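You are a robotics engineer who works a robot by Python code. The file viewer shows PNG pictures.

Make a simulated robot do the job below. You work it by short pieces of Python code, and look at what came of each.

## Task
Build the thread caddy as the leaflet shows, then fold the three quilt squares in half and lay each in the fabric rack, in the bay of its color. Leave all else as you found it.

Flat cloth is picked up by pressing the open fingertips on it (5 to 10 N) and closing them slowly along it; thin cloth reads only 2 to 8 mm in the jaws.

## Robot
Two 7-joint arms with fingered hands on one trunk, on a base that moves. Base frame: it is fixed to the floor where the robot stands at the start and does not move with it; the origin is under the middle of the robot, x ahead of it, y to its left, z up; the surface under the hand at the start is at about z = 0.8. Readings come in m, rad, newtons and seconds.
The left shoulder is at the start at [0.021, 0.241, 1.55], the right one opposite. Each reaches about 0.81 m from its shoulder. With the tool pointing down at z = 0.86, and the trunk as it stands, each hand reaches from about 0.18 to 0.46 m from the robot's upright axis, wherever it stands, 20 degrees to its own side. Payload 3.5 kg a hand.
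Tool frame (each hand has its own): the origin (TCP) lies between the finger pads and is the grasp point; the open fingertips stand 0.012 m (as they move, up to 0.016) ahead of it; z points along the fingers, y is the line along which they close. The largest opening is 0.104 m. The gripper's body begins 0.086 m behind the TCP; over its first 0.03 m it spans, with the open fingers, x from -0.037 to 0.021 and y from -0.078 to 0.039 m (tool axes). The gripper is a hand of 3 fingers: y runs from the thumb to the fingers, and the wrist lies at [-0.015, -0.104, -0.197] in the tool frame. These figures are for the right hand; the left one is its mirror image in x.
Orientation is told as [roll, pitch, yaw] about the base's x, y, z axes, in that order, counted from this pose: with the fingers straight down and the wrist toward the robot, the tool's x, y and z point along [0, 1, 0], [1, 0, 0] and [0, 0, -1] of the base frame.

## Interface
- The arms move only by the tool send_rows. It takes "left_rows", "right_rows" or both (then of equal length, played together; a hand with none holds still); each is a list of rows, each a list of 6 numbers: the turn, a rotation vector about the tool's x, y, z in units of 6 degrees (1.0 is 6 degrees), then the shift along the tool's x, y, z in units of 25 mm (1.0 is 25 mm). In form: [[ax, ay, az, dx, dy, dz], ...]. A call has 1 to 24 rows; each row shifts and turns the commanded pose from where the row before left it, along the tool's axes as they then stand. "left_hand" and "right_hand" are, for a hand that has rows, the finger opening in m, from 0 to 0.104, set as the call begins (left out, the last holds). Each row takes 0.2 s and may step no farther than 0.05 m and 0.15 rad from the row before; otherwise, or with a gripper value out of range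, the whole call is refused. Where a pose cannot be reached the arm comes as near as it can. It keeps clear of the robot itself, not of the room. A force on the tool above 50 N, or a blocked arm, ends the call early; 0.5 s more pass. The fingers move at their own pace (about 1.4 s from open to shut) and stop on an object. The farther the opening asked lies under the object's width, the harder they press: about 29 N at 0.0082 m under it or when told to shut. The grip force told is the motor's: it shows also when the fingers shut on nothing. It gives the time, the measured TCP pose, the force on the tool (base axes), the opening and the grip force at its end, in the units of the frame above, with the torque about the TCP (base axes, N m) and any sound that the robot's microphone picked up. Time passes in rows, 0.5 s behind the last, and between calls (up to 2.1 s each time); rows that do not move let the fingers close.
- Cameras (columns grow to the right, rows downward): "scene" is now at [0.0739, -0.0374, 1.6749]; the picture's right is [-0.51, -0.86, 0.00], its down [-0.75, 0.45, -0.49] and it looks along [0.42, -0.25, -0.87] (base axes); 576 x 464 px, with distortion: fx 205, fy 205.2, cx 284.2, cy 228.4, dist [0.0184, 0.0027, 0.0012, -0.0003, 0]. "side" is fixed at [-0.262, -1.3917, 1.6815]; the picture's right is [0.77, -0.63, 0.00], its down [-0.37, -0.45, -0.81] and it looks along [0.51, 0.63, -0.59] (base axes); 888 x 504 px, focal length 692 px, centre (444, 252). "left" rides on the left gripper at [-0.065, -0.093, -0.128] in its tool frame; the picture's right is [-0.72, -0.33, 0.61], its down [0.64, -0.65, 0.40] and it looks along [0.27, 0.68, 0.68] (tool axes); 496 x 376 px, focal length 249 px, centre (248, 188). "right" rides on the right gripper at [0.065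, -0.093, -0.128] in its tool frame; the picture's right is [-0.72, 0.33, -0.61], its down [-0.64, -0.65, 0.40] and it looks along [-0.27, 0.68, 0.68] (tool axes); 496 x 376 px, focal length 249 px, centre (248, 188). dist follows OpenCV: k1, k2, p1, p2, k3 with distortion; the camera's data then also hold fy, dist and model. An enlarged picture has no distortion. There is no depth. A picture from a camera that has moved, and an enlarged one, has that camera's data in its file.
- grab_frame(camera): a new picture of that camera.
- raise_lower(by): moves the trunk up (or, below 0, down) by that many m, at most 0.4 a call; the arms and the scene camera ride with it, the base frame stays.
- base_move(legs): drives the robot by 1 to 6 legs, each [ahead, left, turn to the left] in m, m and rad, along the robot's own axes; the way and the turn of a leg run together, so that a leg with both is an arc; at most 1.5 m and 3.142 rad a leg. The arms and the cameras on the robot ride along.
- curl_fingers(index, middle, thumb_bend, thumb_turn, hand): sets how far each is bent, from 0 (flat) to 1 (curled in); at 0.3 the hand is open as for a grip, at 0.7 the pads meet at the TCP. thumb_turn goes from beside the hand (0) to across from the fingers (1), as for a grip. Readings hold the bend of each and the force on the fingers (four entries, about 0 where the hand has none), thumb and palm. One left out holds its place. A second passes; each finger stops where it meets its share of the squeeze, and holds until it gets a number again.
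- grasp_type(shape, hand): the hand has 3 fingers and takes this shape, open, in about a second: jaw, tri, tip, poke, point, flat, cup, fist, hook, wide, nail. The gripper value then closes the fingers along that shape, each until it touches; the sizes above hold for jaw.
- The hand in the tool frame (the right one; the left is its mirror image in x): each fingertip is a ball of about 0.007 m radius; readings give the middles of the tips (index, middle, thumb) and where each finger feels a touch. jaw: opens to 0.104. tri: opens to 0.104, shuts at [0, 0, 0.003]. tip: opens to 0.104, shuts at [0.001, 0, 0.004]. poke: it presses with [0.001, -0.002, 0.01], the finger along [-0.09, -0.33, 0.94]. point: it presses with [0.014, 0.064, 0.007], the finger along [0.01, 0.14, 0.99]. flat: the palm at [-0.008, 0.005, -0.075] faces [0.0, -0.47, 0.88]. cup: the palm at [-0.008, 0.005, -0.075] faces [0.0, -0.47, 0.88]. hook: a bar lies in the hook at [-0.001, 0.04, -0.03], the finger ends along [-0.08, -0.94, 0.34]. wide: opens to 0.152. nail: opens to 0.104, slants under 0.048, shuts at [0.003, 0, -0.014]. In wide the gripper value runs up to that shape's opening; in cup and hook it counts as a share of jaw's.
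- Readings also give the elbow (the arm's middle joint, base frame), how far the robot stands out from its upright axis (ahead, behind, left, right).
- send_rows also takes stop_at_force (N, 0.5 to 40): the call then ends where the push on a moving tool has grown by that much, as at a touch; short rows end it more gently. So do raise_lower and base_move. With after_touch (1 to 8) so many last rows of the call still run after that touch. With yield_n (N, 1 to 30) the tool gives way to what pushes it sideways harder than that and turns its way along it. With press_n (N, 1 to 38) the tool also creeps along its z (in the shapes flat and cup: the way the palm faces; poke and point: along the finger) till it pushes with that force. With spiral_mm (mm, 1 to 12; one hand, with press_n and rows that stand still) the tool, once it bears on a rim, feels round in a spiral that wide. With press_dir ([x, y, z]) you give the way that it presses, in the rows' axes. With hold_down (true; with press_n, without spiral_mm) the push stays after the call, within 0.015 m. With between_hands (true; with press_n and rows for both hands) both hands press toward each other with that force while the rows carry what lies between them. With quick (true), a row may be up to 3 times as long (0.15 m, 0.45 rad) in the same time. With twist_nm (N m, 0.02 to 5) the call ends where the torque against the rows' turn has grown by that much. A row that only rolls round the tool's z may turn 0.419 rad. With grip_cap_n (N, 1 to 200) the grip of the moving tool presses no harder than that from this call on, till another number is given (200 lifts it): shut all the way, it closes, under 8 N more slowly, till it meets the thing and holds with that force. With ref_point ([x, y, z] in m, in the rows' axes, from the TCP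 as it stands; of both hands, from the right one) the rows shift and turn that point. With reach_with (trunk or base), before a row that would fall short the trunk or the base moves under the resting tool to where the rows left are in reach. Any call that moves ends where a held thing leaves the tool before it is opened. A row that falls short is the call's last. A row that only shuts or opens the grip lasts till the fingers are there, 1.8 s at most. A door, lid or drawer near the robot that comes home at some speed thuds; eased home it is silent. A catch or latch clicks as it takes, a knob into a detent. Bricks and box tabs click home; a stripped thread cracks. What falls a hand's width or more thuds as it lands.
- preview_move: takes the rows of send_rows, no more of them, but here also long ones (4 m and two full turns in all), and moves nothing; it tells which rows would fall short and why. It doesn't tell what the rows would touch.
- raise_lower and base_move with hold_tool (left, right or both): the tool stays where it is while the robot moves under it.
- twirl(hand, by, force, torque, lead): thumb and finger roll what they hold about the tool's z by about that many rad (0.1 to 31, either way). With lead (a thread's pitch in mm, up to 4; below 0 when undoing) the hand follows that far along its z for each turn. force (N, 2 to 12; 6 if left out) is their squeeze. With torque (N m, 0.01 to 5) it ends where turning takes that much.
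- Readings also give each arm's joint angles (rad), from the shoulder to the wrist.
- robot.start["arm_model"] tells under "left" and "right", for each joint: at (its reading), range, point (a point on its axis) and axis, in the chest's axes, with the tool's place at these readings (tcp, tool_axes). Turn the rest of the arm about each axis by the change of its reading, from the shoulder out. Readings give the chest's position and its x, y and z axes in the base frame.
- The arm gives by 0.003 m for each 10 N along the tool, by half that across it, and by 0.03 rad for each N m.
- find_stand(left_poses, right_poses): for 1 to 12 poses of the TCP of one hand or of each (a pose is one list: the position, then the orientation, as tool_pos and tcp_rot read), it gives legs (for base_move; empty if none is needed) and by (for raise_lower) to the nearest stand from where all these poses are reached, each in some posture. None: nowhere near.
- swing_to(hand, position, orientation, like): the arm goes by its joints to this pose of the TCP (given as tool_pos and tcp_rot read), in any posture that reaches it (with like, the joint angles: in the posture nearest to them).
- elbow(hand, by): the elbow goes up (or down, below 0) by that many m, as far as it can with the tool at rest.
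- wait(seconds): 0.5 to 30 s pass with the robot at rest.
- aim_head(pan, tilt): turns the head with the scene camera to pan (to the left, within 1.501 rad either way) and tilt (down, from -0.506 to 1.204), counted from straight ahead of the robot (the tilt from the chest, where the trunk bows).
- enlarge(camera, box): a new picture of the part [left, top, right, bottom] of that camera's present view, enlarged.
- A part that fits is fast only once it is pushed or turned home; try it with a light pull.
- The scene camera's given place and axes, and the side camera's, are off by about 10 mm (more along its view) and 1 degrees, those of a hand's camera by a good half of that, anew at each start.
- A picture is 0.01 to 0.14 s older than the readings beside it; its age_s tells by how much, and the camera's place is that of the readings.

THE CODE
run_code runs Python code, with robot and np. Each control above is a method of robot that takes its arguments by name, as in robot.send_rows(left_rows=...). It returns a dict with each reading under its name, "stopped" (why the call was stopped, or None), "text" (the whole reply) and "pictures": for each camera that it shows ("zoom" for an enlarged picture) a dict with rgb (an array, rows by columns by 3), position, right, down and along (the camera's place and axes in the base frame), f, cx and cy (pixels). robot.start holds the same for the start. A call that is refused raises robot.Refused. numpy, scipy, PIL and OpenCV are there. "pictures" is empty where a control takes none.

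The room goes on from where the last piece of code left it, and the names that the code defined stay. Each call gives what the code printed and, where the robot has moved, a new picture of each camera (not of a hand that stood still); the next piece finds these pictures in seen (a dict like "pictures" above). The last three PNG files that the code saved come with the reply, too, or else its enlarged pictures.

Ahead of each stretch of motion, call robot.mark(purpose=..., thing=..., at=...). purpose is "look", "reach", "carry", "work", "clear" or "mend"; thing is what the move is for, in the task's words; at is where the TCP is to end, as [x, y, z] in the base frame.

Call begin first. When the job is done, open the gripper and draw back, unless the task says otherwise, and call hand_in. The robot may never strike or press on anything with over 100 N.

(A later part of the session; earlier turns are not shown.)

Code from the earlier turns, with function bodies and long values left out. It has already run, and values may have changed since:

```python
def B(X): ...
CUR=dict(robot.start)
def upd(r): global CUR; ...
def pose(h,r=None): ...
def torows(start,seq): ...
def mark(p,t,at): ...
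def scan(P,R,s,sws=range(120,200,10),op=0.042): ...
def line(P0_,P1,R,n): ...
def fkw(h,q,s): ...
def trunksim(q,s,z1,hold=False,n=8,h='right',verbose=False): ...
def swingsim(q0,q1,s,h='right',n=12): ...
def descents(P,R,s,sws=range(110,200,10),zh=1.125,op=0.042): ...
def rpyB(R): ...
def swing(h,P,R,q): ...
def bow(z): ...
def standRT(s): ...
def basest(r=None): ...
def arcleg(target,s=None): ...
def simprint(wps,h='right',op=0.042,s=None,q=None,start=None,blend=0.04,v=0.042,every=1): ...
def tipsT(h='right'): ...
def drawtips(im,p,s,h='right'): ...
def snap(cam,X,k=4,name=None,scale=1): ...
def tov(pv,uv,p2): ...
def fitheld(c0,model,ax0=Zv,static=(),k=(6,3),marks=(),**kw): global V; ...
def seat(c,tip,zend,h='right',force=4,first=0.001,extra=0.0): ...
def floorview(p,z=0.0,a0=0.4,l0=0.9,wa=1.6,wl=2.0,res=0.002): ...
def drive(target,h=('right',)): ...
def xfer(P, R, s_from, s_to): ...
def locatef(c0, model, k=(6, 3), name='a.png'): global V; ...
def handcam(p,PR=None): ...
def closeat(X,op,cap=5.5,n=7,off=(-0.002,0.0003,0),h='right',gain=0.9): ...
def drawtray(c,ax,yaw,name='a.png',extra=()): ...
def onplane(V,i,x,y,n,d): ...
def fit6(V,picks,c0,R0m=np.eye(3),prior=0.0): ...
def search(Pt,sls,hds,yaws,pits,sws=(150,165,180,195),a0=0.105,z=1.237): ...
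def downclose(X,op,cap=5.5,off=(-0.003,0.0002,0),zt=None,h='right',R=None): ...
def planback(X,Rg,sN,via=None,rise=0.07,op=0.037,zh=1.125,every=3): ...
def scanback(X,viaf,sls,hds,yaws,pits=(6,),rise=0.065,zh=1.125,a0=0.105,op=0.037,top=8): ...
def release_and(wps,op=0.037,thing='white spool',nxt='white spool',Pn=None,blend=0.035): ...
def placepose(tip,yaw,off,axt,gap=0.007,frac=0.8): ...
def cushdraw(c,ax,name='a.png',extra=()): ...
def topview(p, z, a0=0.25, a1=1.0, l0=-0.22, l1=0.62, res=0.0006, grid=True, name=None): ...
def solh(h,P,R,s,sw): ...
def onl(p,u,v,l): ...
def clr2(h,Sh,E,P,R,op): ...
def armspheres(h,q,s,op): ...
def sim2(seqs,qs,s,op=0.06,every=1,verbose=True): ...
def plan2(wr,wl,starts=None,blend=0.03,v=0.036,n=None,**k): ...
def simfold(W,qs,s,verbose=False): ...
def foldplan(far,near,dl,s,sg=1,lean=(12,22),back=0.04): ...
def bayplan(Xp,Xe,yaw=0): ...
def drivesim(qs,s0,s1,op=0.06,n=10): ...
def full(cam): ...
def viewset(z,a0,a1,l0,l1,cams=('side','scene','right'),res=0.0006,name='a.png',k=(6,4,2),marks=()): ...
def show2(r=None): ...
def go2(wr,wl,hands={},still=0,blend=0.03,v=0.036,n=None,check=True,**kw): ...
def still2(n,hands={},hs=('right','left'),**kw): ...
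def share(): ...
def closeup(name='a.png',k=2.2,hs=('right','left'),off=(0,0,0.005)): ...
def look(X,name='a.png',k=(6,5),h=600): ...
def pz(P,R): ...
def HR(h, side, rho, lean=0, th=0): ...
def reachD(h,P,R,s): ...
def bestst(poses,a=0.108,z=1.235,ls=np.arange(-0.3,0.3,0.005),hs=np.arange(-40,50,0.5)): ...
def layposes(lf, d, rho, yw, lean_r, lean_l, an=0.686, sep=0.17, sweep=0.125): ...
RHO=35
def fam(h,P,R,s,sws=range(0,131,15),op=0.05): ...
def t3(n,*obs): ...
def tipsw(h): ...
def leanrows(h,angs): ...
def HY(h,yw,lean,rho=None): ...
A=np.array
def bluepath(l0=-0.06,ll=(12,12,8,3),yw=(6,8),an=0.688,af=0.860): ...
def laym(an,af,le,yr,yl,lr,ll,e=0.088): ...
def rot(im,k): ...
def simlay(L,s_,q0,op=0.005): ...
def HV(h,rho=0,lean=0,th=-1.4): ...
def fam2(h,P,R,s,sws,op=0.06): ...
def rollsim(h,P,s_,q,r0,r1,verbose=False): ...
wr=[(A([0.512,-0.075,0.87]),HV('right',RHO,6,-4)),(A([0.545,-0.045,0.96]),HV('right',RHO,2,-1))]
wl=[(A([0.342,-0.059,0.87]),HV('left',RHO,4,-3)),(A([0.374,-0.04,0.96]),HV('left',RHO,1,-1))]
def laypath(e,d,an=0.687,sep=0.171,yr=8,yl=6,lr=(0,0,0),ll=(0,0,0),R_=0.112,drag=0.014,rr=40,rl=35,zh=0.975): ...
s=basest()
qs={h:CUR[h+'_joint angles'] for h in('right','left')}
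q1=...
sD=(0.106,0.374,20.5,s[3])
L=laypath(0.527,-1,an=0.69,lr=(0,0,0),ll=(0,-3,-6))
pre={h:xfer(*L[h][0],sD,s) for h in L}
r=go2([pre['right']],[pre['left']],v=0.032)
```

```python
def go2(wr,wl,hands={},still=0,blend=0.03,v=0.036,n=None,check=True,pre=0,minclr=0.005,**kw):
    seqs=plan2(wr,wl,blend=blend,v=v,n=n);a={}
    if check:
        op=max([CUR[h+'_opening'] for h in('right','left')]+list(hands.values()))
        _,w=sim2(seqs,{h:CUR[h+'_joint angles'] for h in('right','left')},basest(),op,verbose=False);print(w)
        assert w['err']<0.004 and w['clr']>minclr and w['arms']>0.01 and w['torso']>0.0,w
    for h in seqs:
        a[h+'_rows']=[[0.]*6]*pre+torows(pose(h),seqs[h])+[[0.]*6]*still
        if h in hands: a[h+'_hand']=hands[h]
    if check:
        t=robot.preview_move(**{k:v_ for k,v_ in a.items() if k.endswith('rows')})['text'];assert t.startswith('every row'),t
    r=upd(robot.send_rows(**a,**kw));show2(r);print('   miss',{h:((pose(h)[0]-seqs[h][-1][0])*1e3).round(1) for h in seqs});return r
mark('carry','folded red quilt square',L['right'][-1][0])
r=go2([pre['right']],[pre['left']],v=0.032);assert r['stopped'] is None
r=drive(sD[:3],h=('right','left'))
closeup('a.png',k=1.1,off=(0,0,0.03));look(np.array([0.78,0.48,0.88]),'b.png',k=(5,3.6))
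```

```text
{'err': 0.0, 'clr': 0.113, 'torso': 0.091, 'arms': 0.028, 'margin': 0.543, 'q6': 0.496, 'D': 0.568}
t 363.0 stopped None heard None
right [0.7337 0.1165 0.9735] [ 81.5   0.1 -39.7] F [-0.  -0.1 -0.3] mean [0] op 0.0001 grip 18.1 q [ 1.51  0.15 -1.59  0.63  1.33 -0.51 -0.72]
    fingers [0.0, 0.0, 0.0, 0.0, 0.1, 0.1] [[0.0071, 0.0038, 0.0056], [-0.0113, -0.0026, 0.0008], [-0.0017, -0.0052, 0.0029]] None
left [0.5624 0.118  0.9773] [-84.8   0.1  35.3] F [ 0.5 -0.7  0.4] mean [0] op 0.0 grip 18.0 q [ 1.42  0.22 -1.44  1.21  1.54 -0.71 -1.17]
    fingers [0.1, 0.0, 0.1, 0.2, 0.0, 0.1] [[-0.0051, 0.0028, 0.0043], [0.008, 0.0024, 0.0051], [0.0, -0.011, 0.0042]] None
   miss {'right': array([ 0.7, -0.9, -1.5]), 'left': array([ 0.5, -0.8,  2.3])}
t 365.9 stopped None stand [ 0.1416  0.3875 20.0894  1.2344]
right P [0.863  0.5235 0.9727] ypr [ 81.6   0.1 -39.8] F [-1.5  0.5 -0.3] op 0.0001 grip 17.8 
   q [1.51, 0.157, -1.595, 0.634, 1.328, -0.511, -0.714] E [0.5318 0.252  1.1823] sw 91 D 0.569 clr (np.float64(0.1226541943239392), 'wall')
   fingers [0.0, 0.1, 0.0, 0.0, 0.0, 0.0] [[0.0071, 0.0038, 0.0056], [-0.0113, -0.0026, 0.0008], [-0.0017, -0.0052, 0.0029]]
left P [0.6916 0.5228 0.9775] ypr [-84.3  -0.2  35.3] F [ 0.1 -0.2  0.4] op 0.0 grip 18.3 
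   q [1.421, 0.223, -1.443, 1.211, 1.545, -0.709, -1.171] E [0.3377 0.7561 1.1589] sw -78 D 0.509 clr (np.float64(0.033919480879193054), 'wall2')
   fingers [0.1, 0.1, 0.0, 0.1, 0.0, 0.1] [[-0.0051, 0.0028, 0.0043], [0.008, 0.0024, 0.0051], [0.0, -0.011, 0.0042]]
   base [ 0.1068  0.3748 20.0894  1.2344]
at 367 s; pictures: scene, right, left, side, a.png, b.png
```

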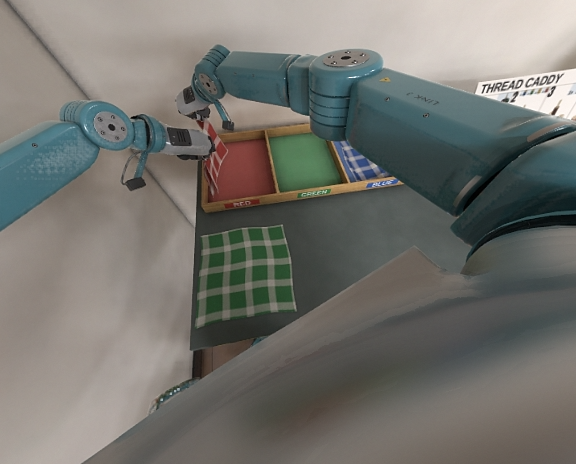

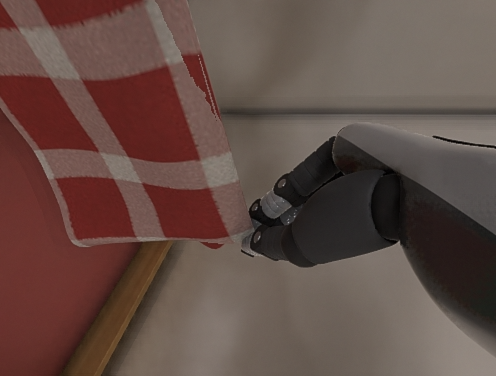

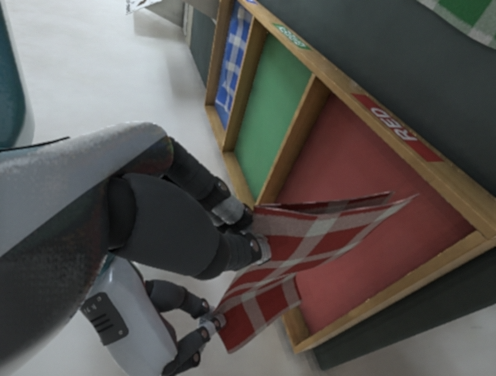

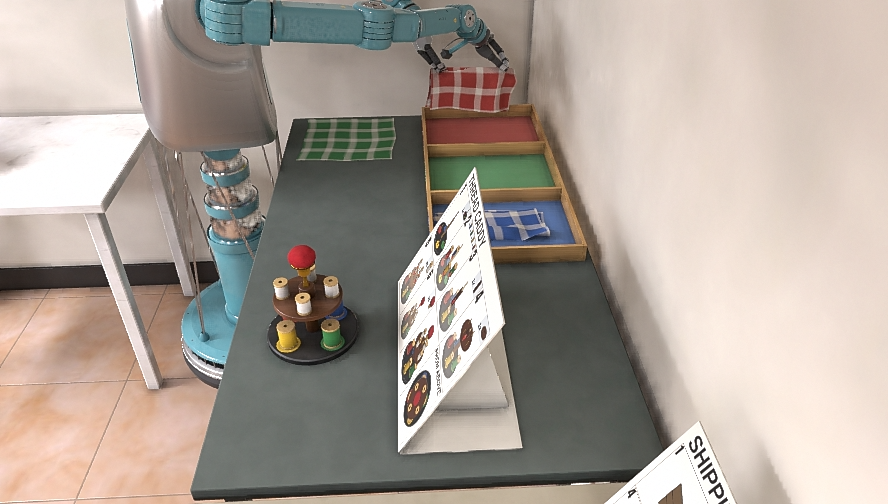

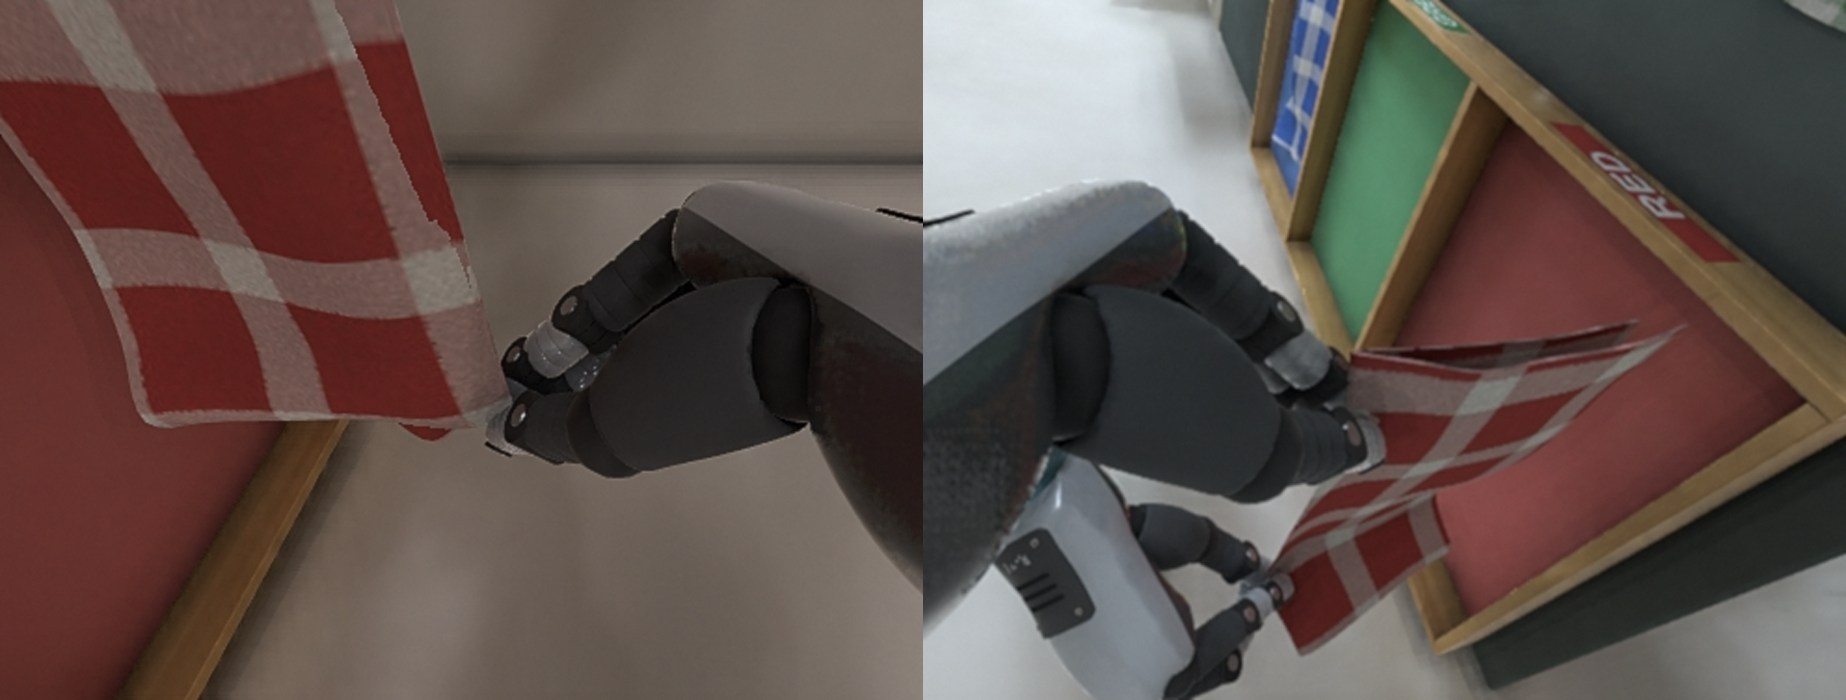

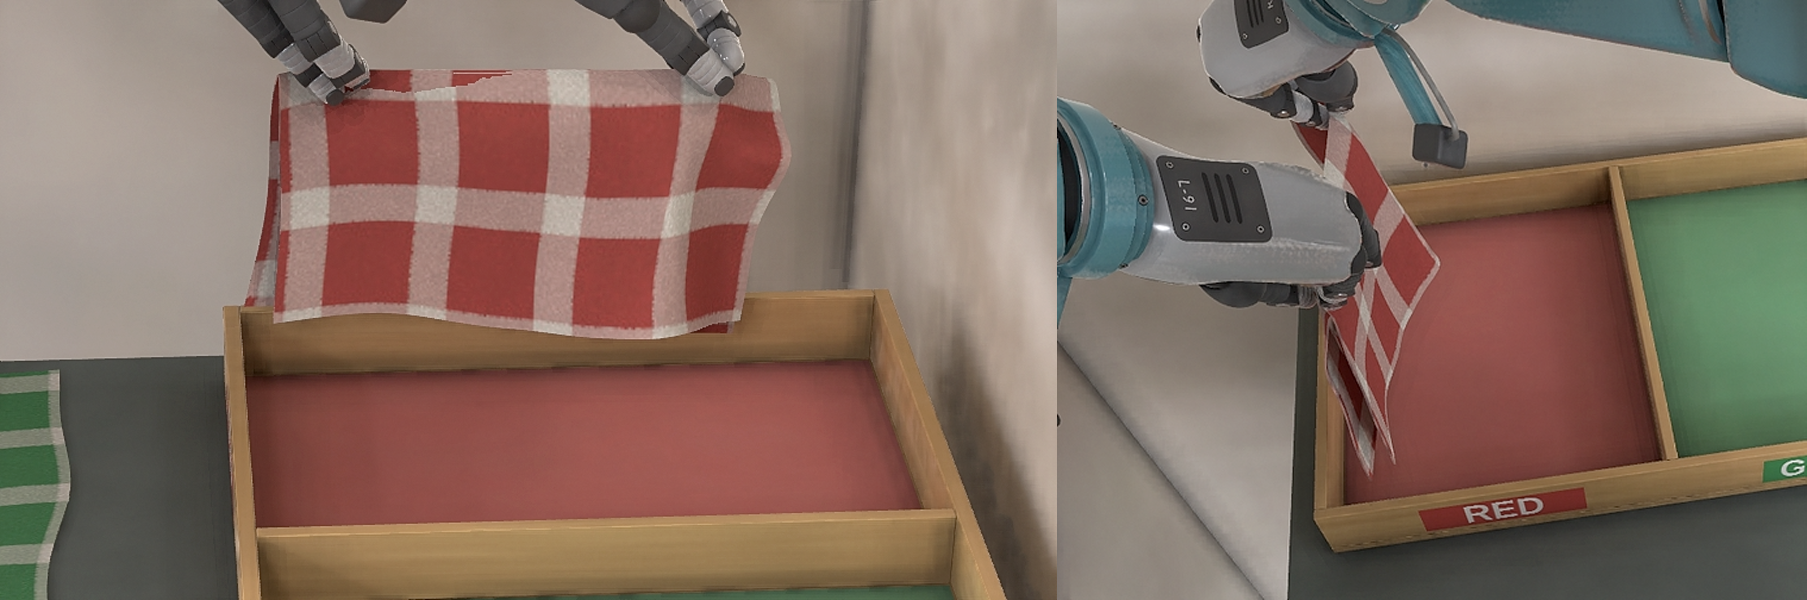

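```python
an,af=0.692,0.8625
wr=[(A([af,0.528,0.928]),HY('right',9,0,41)),(A([af,0.49,0.912]),HY('right',9,0,41)),(A([af,0.44,0.88]),HY('right',8,0,40)),(A([af,0.392,0.835]),HY('right',7,0,39))]
wl=[(A([an,0.528,0.924]),HY('left',6,0)),(A([an,0.49,0.908]),HY('left',6,-1)),(A([an,0.44,0.877]),HY('left',6,-3)),(A([an,0.394,0.836]),HY('left',6,-5))]
r=go2(wr,wl,v=0.017,blend=0.02)
closeup('a.png',k=1.1,off=(0,0,0.01));look(np.array([0.78,0.45,0.83]),'b.png',k=(5,4.5))
```

```text
{'err': 0.0, 'clr': 0.012, 'torso': 0.048, 'arms': 0.024, 'margin': 0.12, 'q6': 0.286, 'D': 0.576}
t 372.0 stopped None heard None
right [0.8622 0.3919 0.8374] [ 82.8   0.1 -39.1] F [-0.9  0.6 -0.6] mean [0] op 0.0001 grip 17.3 q [ 1.22  0.42 -1.47  0.71  1.58 -0.3  -1.2 ]
    fingers [0.1, 0.0, 0.0, 0.0, 0.0, 0.0] [[0.0071, 0.0038, 0.0056], [-0.0113, -0.0026, 0.0008], [-0.0017, -0.0052, 0.0029]] None
left [0.693  0.3939 0.8353] [-84.1   4.8  34.9] F [-0.6 -0.3  0.5] mean [0] op 0.0 grip 17.9 q [ 1.2  -0.27 -1.56  0.63  1.4  -0.52 -1.24]
    fingers [0.0, 0.0, 0.0, 0.1, 0.0, 0.0] [[-0.0051, 0.0028, 0.0043], [0.008, 0.0024, 0.0051], [0.0, -0.011, 0.0042]] None
   miss {'right': array([-0.3, -0.1,  2.4]), 'left': array([ 1. , -0.1, -0.7])}
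at 372 s; pictures: scene, right, left, side, a.png, b.png
```

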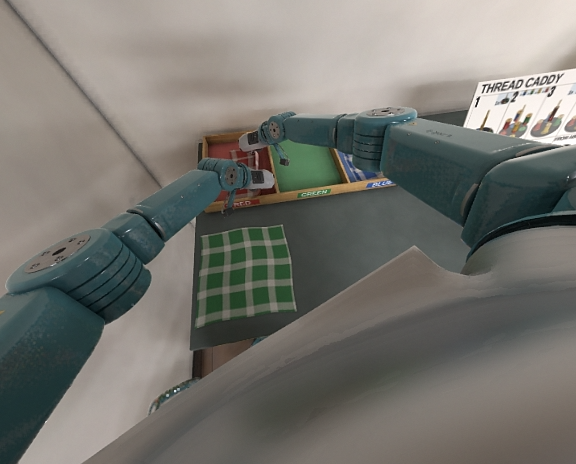

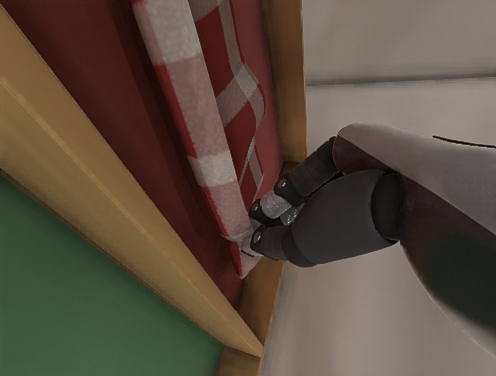

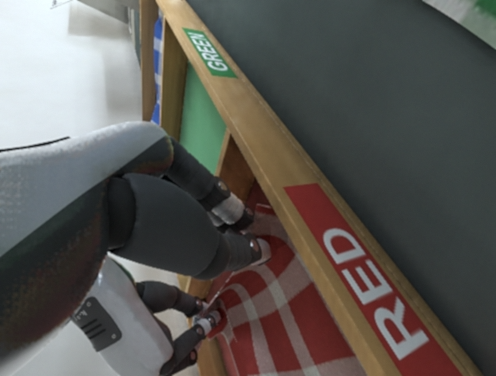

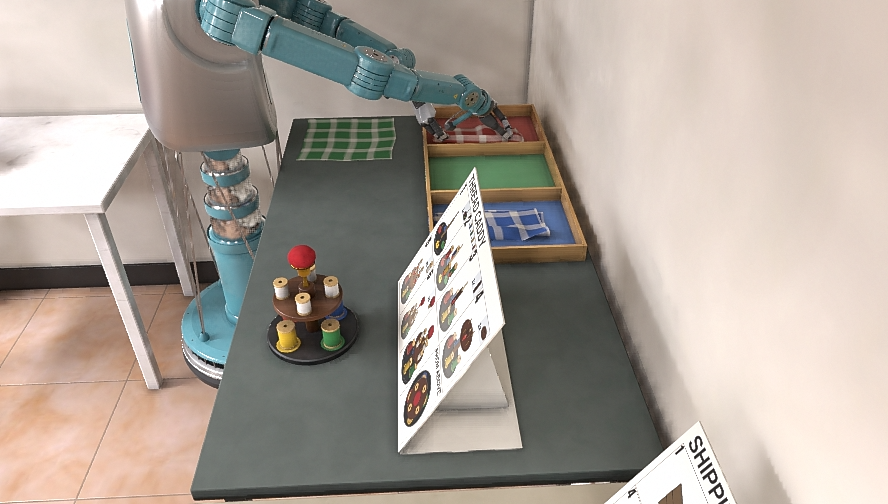

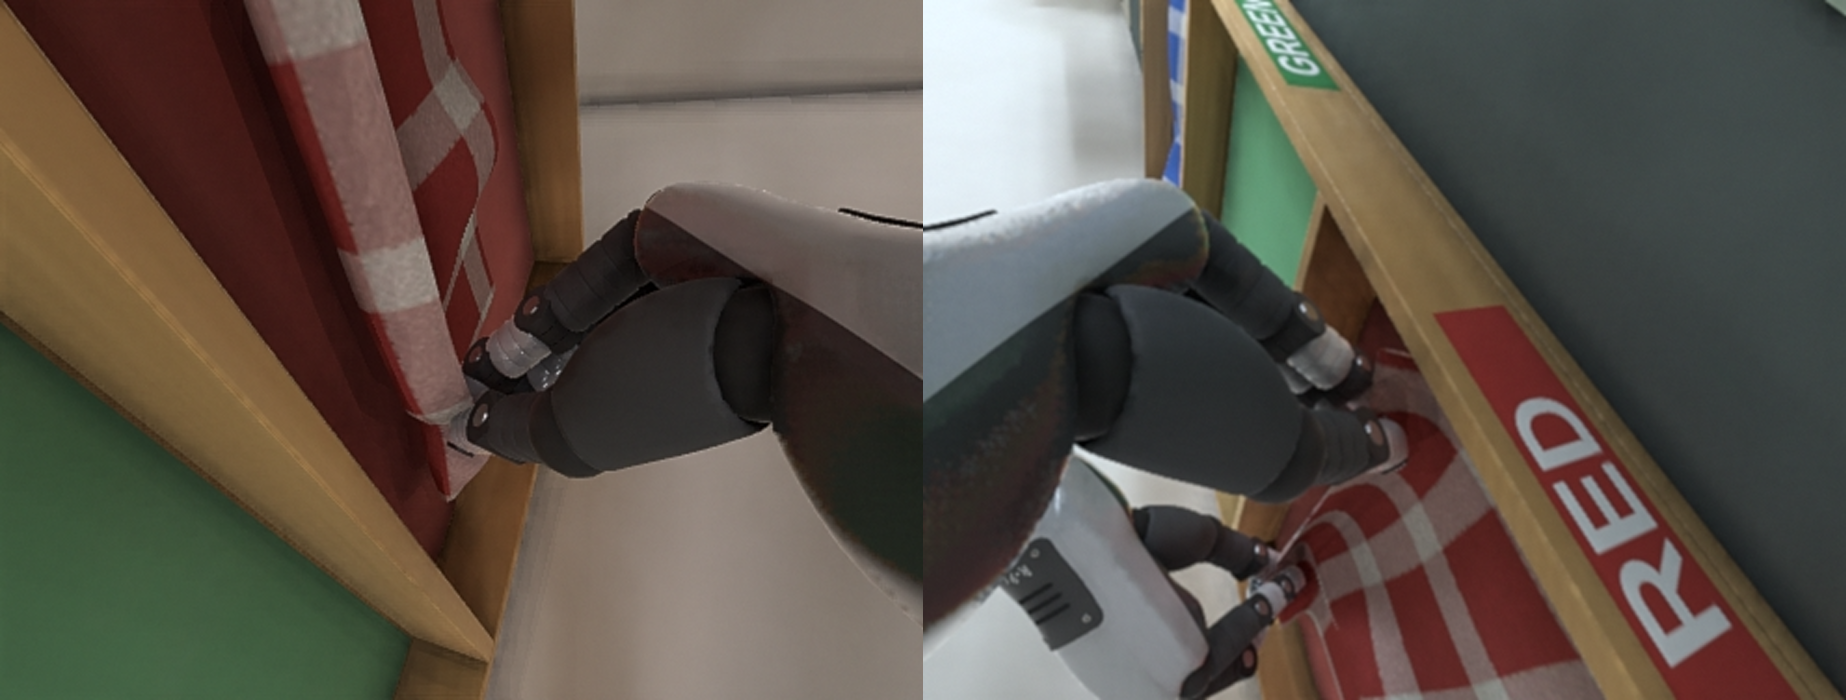

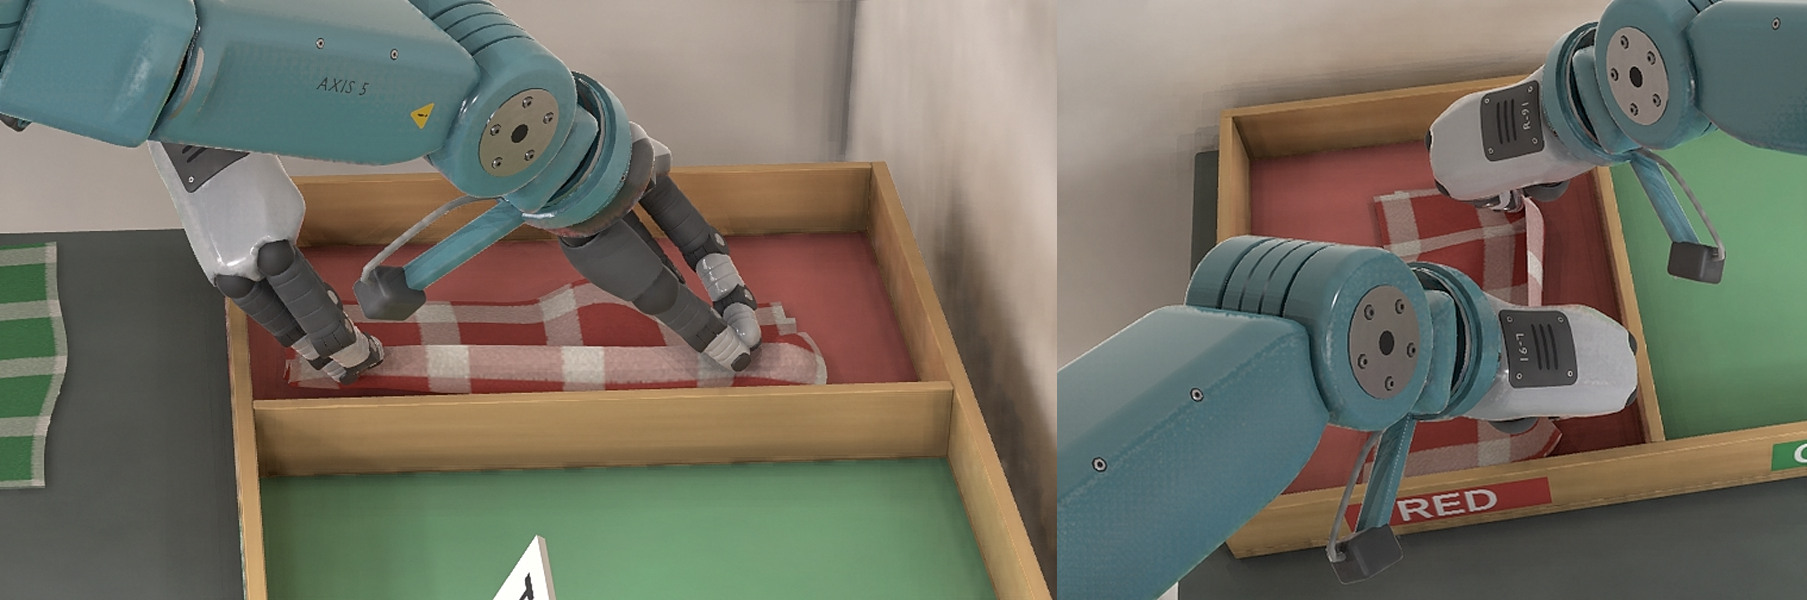

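```python
Pr,Rr=pose('right');Pl,Rl=pose('left')
wr=[(Pr+[0,-0.016,-0.006],Rr),(Pr+[-0.004,-0.024,0.03],Rr),(Pr+[-0.05,-0.015,0.085],HY('right',3,2,34))]
wl=[(Pl+[0,-0.016,-0.005],Rl),(Pl+[-0.004,-0.024,0.03],Rl),(Pl+[-0.06,-0.012,0.085],HY('left',3,-2,32))]
sq=plan2(wr,wl,v=0.014,blend=0.008);q2,w=sim2(sq,{h:CUR[h+'_joint angles'] for h in sq},basest(),0.014,every=2);print(w)
mark('clear','folded red quilt square',wr[-1][0])
r=go2(wr,wl,hands={'right':0.014,'left':0.014},pre=2,v=0.014,blend=0.008,minclr=0.002)
look(np.array([0.78,0.45,0.83]),'b.png',k=(5,4.5));closeup('a.png',k=1.0)
```

```text
r [0.862 0.386 0.835] [ 83.   0. -39.] [ 1.2  0.4 -1.5  0.7  1.6 -0.3 -1.2] sw86 e0.000 0.015 r2 tor0.16 | l [0.693 0.387 0.833] [-84.   5.  35.] [ 1.2 -0.3 -1.5  0.6  1.4 -0.5 -1.3] sw71 e0.000 0.008 r2 tor0.04 | arms 0.025
r [0.86  0.372 0.848] [ 83.   0. -39.] [ 1.2  0.5 -1.5  0.8  1.5 -0.3 -1.1] sw90 e0.000 0.009 r2 tor0.17 | l [0.691 0.374 0.848] [-84.   5.  35.] [ 1.2 -0.3 -1.6  0.6  1.4 -0.5 -1.2] sw74 e0.000 0.010 r2 tor0.04 | arms 0.024
r [0.854 0.369 0.872] [ 83.   0. -39.] [ 1.3  0.6 -1.6  1.   1.4 -0.3 -0.9] sw92 e0.000 0.024 r2 tor0.18 | l [0.682 0.371 0.872] [-85.   4.  35.] [ 1.3 -0.2 -1.6  0.8  1.3 -0.6 -1. ] sw78 e0.000 0.022 r2 tor0.06 | arms 0.029
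r [0.837 0.372 0.892] [ 85.   1. -37.] [ 1.3  0.7 -1.6  1.1  1.3 -0.4 -0.8] sw92 e0.000 0.045 r2 tor0.19 | l [0.662 0.376 0.892] [-86.   3.  33.] [ 1.3 -0.1 -1.6  1.   1.2 -0.6 -0.8] sw80 e0.000 0.039 rf tor0.08 | arms 0.038
r [0.821 0.375 0.912] [ 86.   2. -35.] [ 1.4  0.7 -1.6  1.2  1.3 -0.5 -0.7] sw92 e0.000 0.065 r2 tor0.19 | l [0.643 0.38  0.911] [-87.   2.  32.] [ 1.4 -0.1 -1.6  1.2  1.2 -0.6 -0.7] sw81 e0.000 0.056 rf tor0.09 | arms 0.047
r [0.812 0.377 0.922] [ 87.   2. -34.] [ 1.4  0.7 -1.6  1.3  1.3 -0.5 -0.7] sw92 e0.000 0.075 r2 tor0.19 | l [0.633 0.382 0.92 ] [-87.   2.  32.] [ 1.4 -0.  -1.6  1.3  1.2 -0.7 -0.7] sw81 e0.000 0.067 rf tor0.10 | arms 0.052
{'err': 0.0, 'clr': 0.004, 'torso': 0.033, 'arms': 0.024, 'margin': 0.041, 'q6': 0.3, 'D': 0.576}
{'err': 0.0, 'clr': 0.004, 'torso': 0.033, 'arms': 0.024, 'margin': 0.041, 'q6': 0.3, 'D': 0.576}
t 376.3 stopped None heard None
right [0.8122 0.3754 0.9215] [ 87.1   1.7 -33.9] F [ 0.1 -0.4  0.4] mean [0] op 0.0139 grip 0.1 q [ 1.44  0.72 -1.63  1.28  1.35 -0.48 -0.73]
    fingers [0.0, 0.0, 0.0, 0.0, 0.1, 0.0] [[0.0062, 0.0139, 0.0037], [-0.0108, 0.0143, 0.0036], [0.0007, -0.0158, 0.0024]] None
left [0.6312 0.3828 0.9208] [-86.8   2.3  32.2] F [ 0.7 -0.3  0.4] mean [0] op 0.0156 grip 0.1 q [ 1.37 -0.01 -1.62  1.3   1.17 -0.66 -0.67]
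    fingers [0.1, 0.1, 0.1, 0.0, 0.0, 0.0] [[-0.006, 0.0136, 0.0045], [0.0106, 0.0143, 0.0038], [-0.0001, -0.0151, 0.003]] None
   miss {'right': array([-0.1, -1.5, -0.9]), 'left': array([-1.8,  1. ,  0.5])}
at 376 s; pictures: scene, right, left, side, b.png, a.png
```

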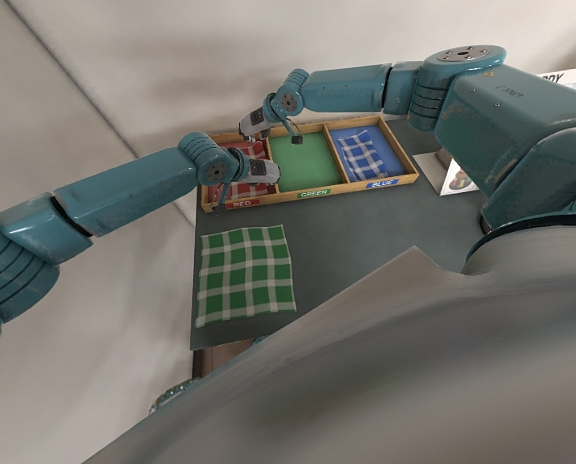

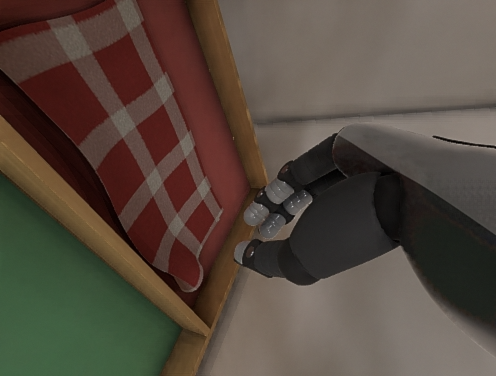

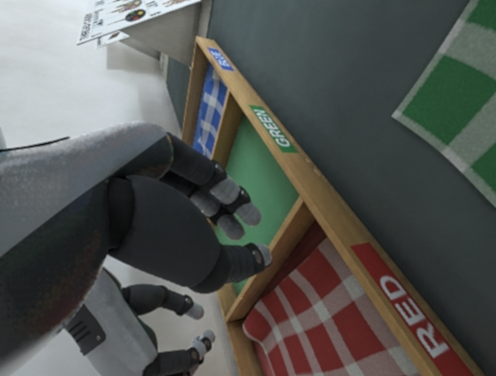

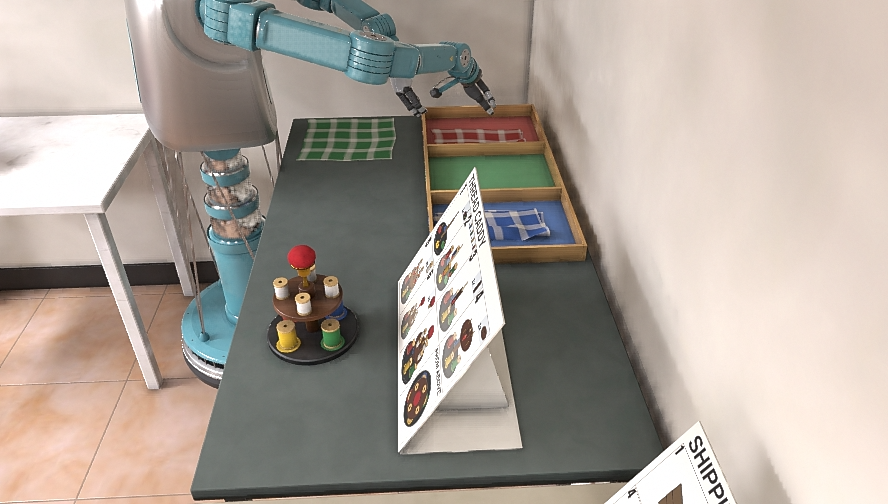

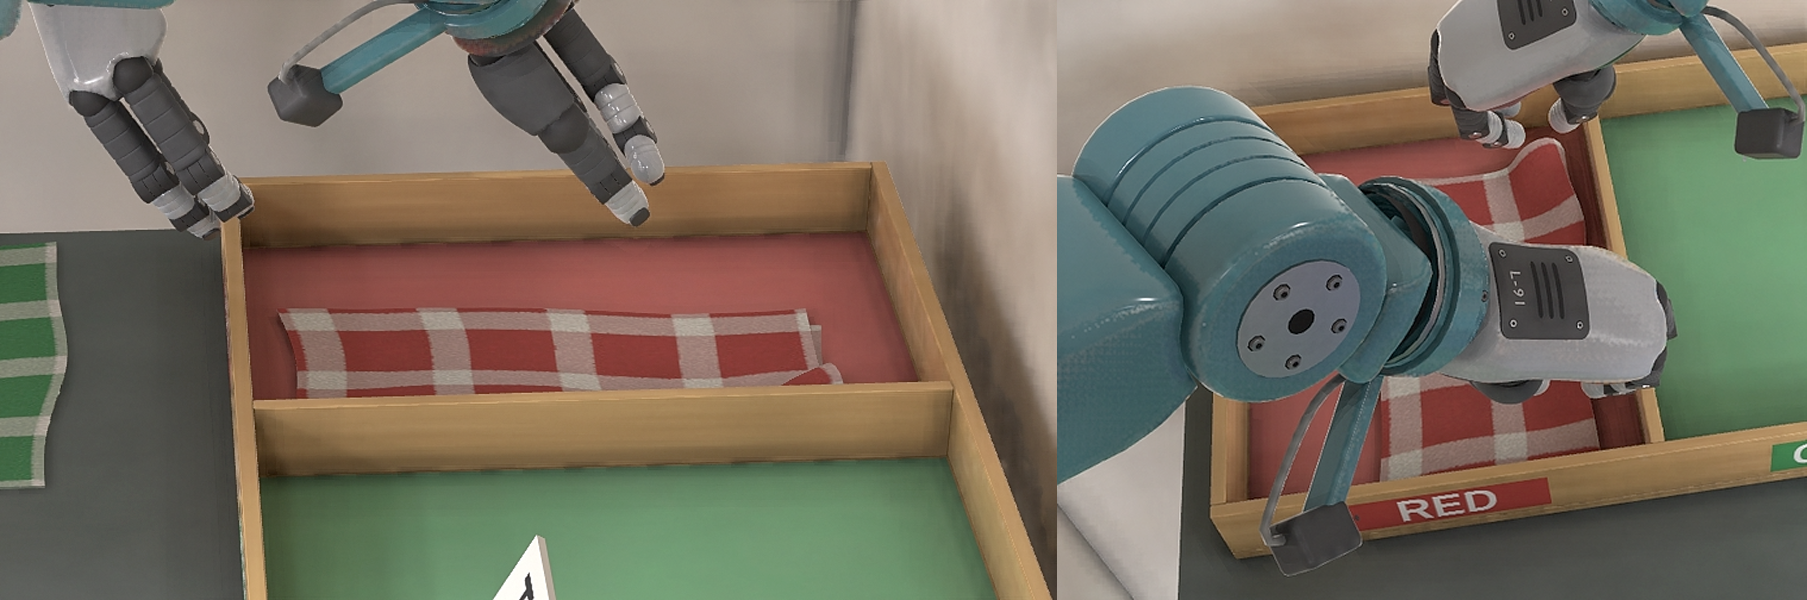

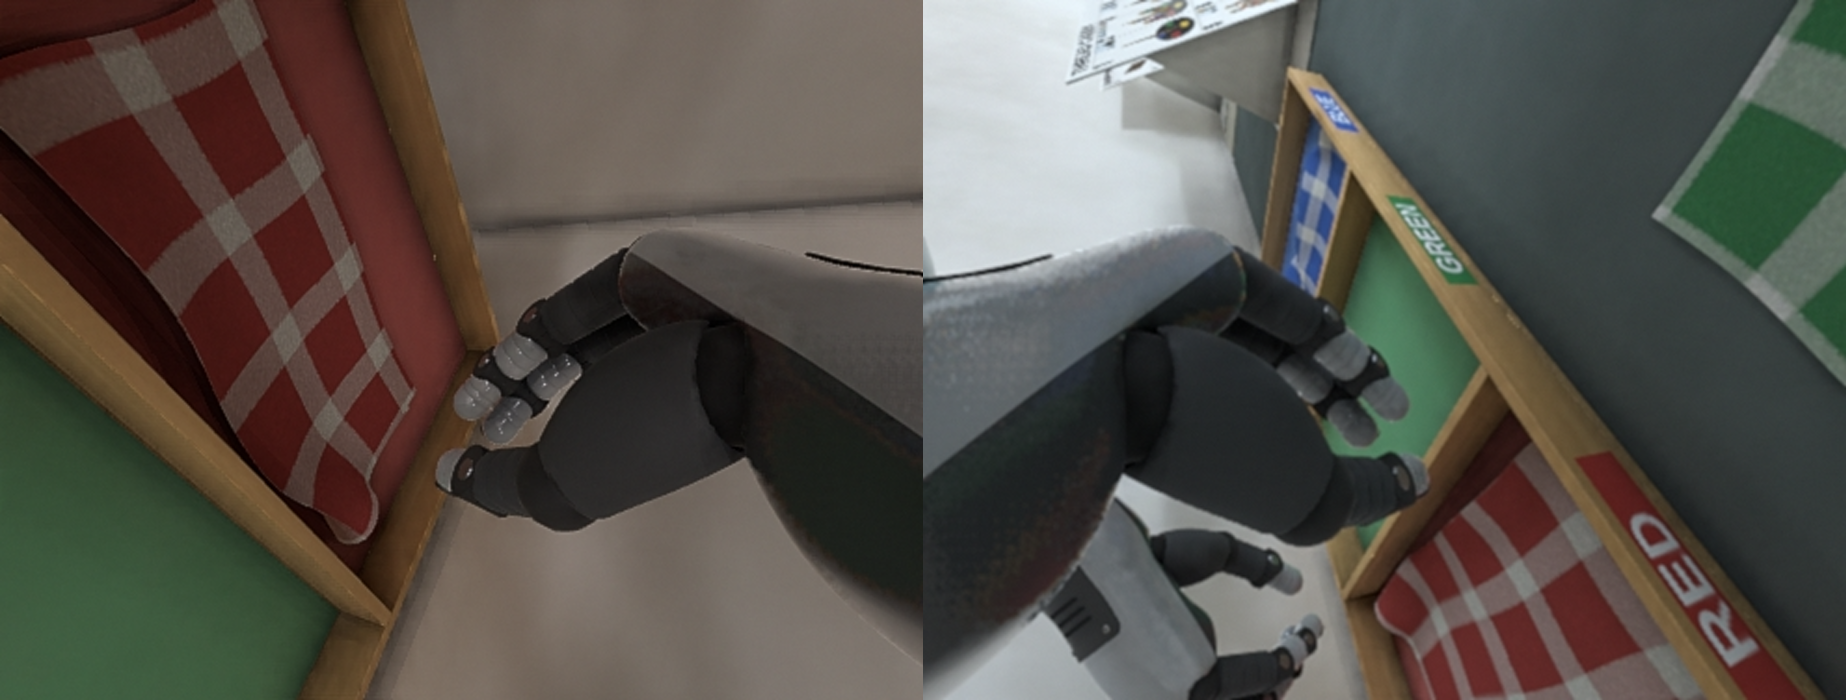

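```python
print(basest())
print(pose('right'),pose('left'))
print([k for k in CUR.keys()])
```

```text
[ 0.107   0.3749 20.0855  1.2345]
(array([0.8122, 0.3754, 0.9215]), array([[-0.8296,  0.0504,  0.5561],
       [ 0.0257,  0.9983, -0.0522],
       [-0.5578, -0.029 , -0.8295]])) (array([0.6312, 0.3828, 0.9208]), array([[ 0.8461,  0.055 ,  0.5302],
       [ 0.0253, -0.9977,  0.0631],
       [ 0.5325, -0.04  , -0.8455]]))
['stopped', 'text', 'clock', 'left_tool_pos', 'left_tcp_rot', 'left_force', 'left_moment', 'left_opening', 'left_gripper_force', 'left_shape', 'left_bend', 'left_finger forces', 'left_fingertips', 'left_joint angles', 'left_elbow', 'right_tool_pos', 'right_tcp_rot', 'right_force', 'right_moment', 'right_opening', 'right_gripper_force', 'right_shape', 'right_bend', 'right_finger forces', 'right_fingertips', 'right_joint angles', 'right_elbow', 'trunk travel left (down, up)', 'robot x, y, heading', 'stands out', 'chest position', 'chest axes', 'head pan, tilt', 'pictures', 'arm_model', "left joints allow a turn about the tool's z of", "right joints allow a turn about the tool's z of", 'left_mean force', 'right_mean force', 'right_touch', 'heard', 'stopped in row 8 (right hand)', 'stopped in row 3 (right hand)', 'left_touch', 'stopped in row 4 (right hand)', 'stopped in row 3 (left hand)', 'stopped in row 7 (right hand)']
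at 376 s; pictures: none, as the robot has not moved
```

```python
from PIL import Image
p=robot.grab_frame(camera='side')['pictures']['side'];Image.fromarray(p['rgb']).resize((1776,1008),Image.LANCZOS).save('a.png')
p=robot.grab_frame(camera='scene')['pictures']['scene'];Image.fromarray(p['rgb']).resize((1152,928),Image.LANCZOS).save('b.png')
print(CUR['head pan, tilt'])
```

```text
[-0.539, 1.063]
at 376 s; pictures: a.png, b.png
```

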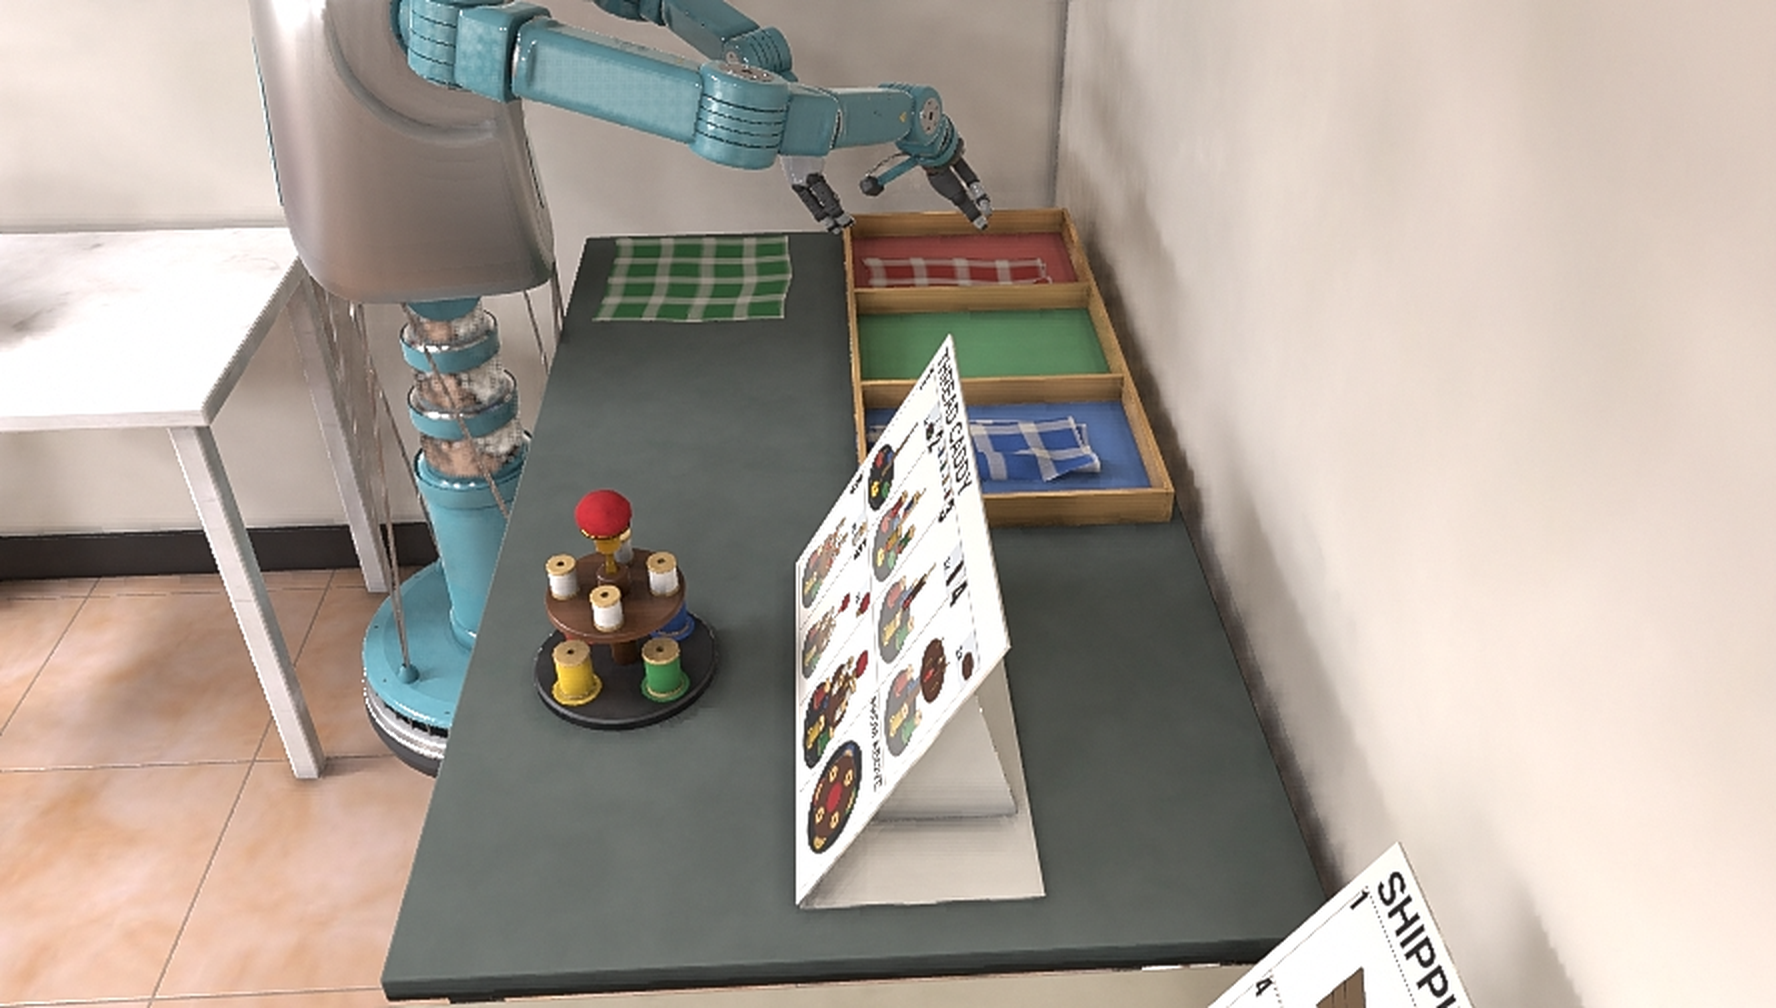

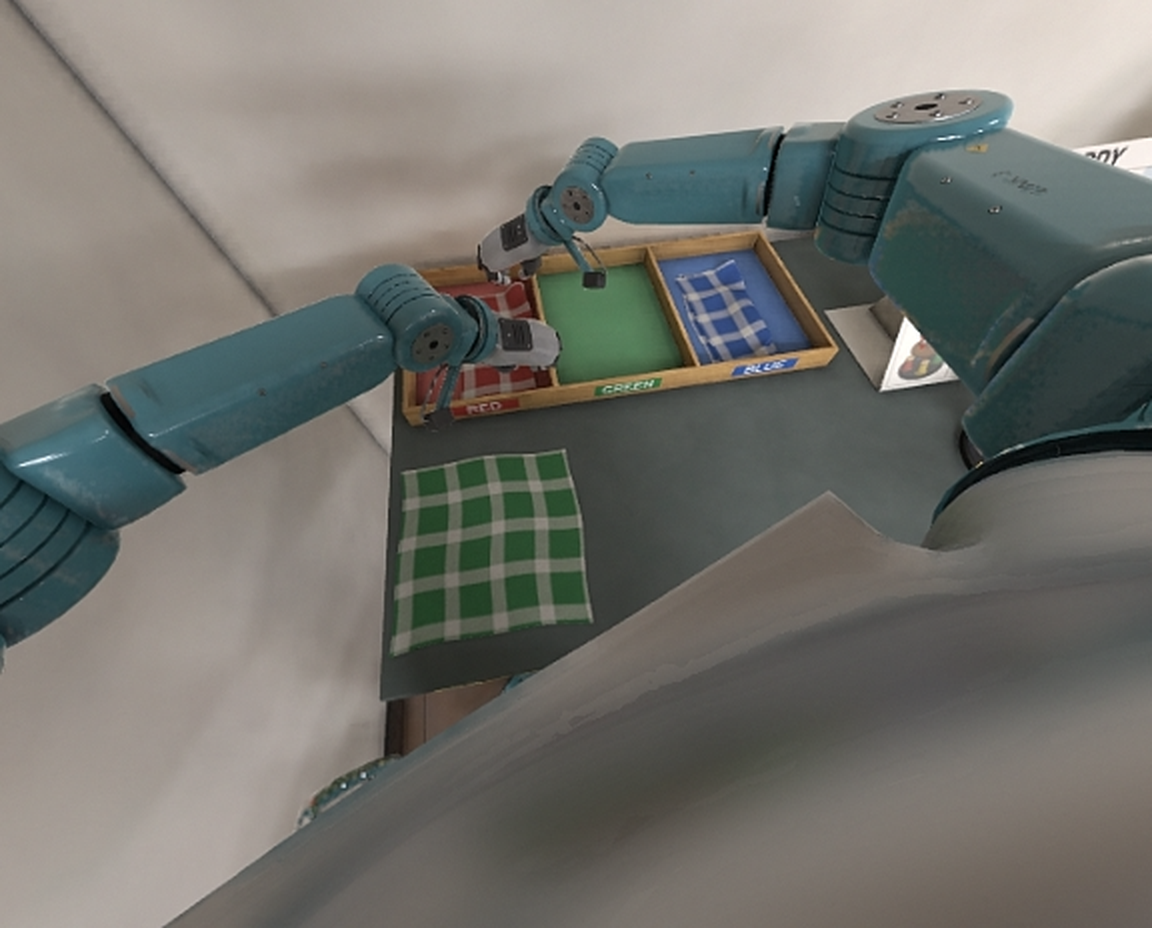

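```python
viewset(0.803,0.27,0.60,0.30,0.63,cams=('side','scene'),res=0.0004,name='a.png',k=(6,4),marks=[(0.336,0.467),(0.507,0.463),(0.308,0.592),(0.559,0.586),(0.554,0.338),(0.303,0.345)])
```

```text
at 376 s; pictures: a.png
```

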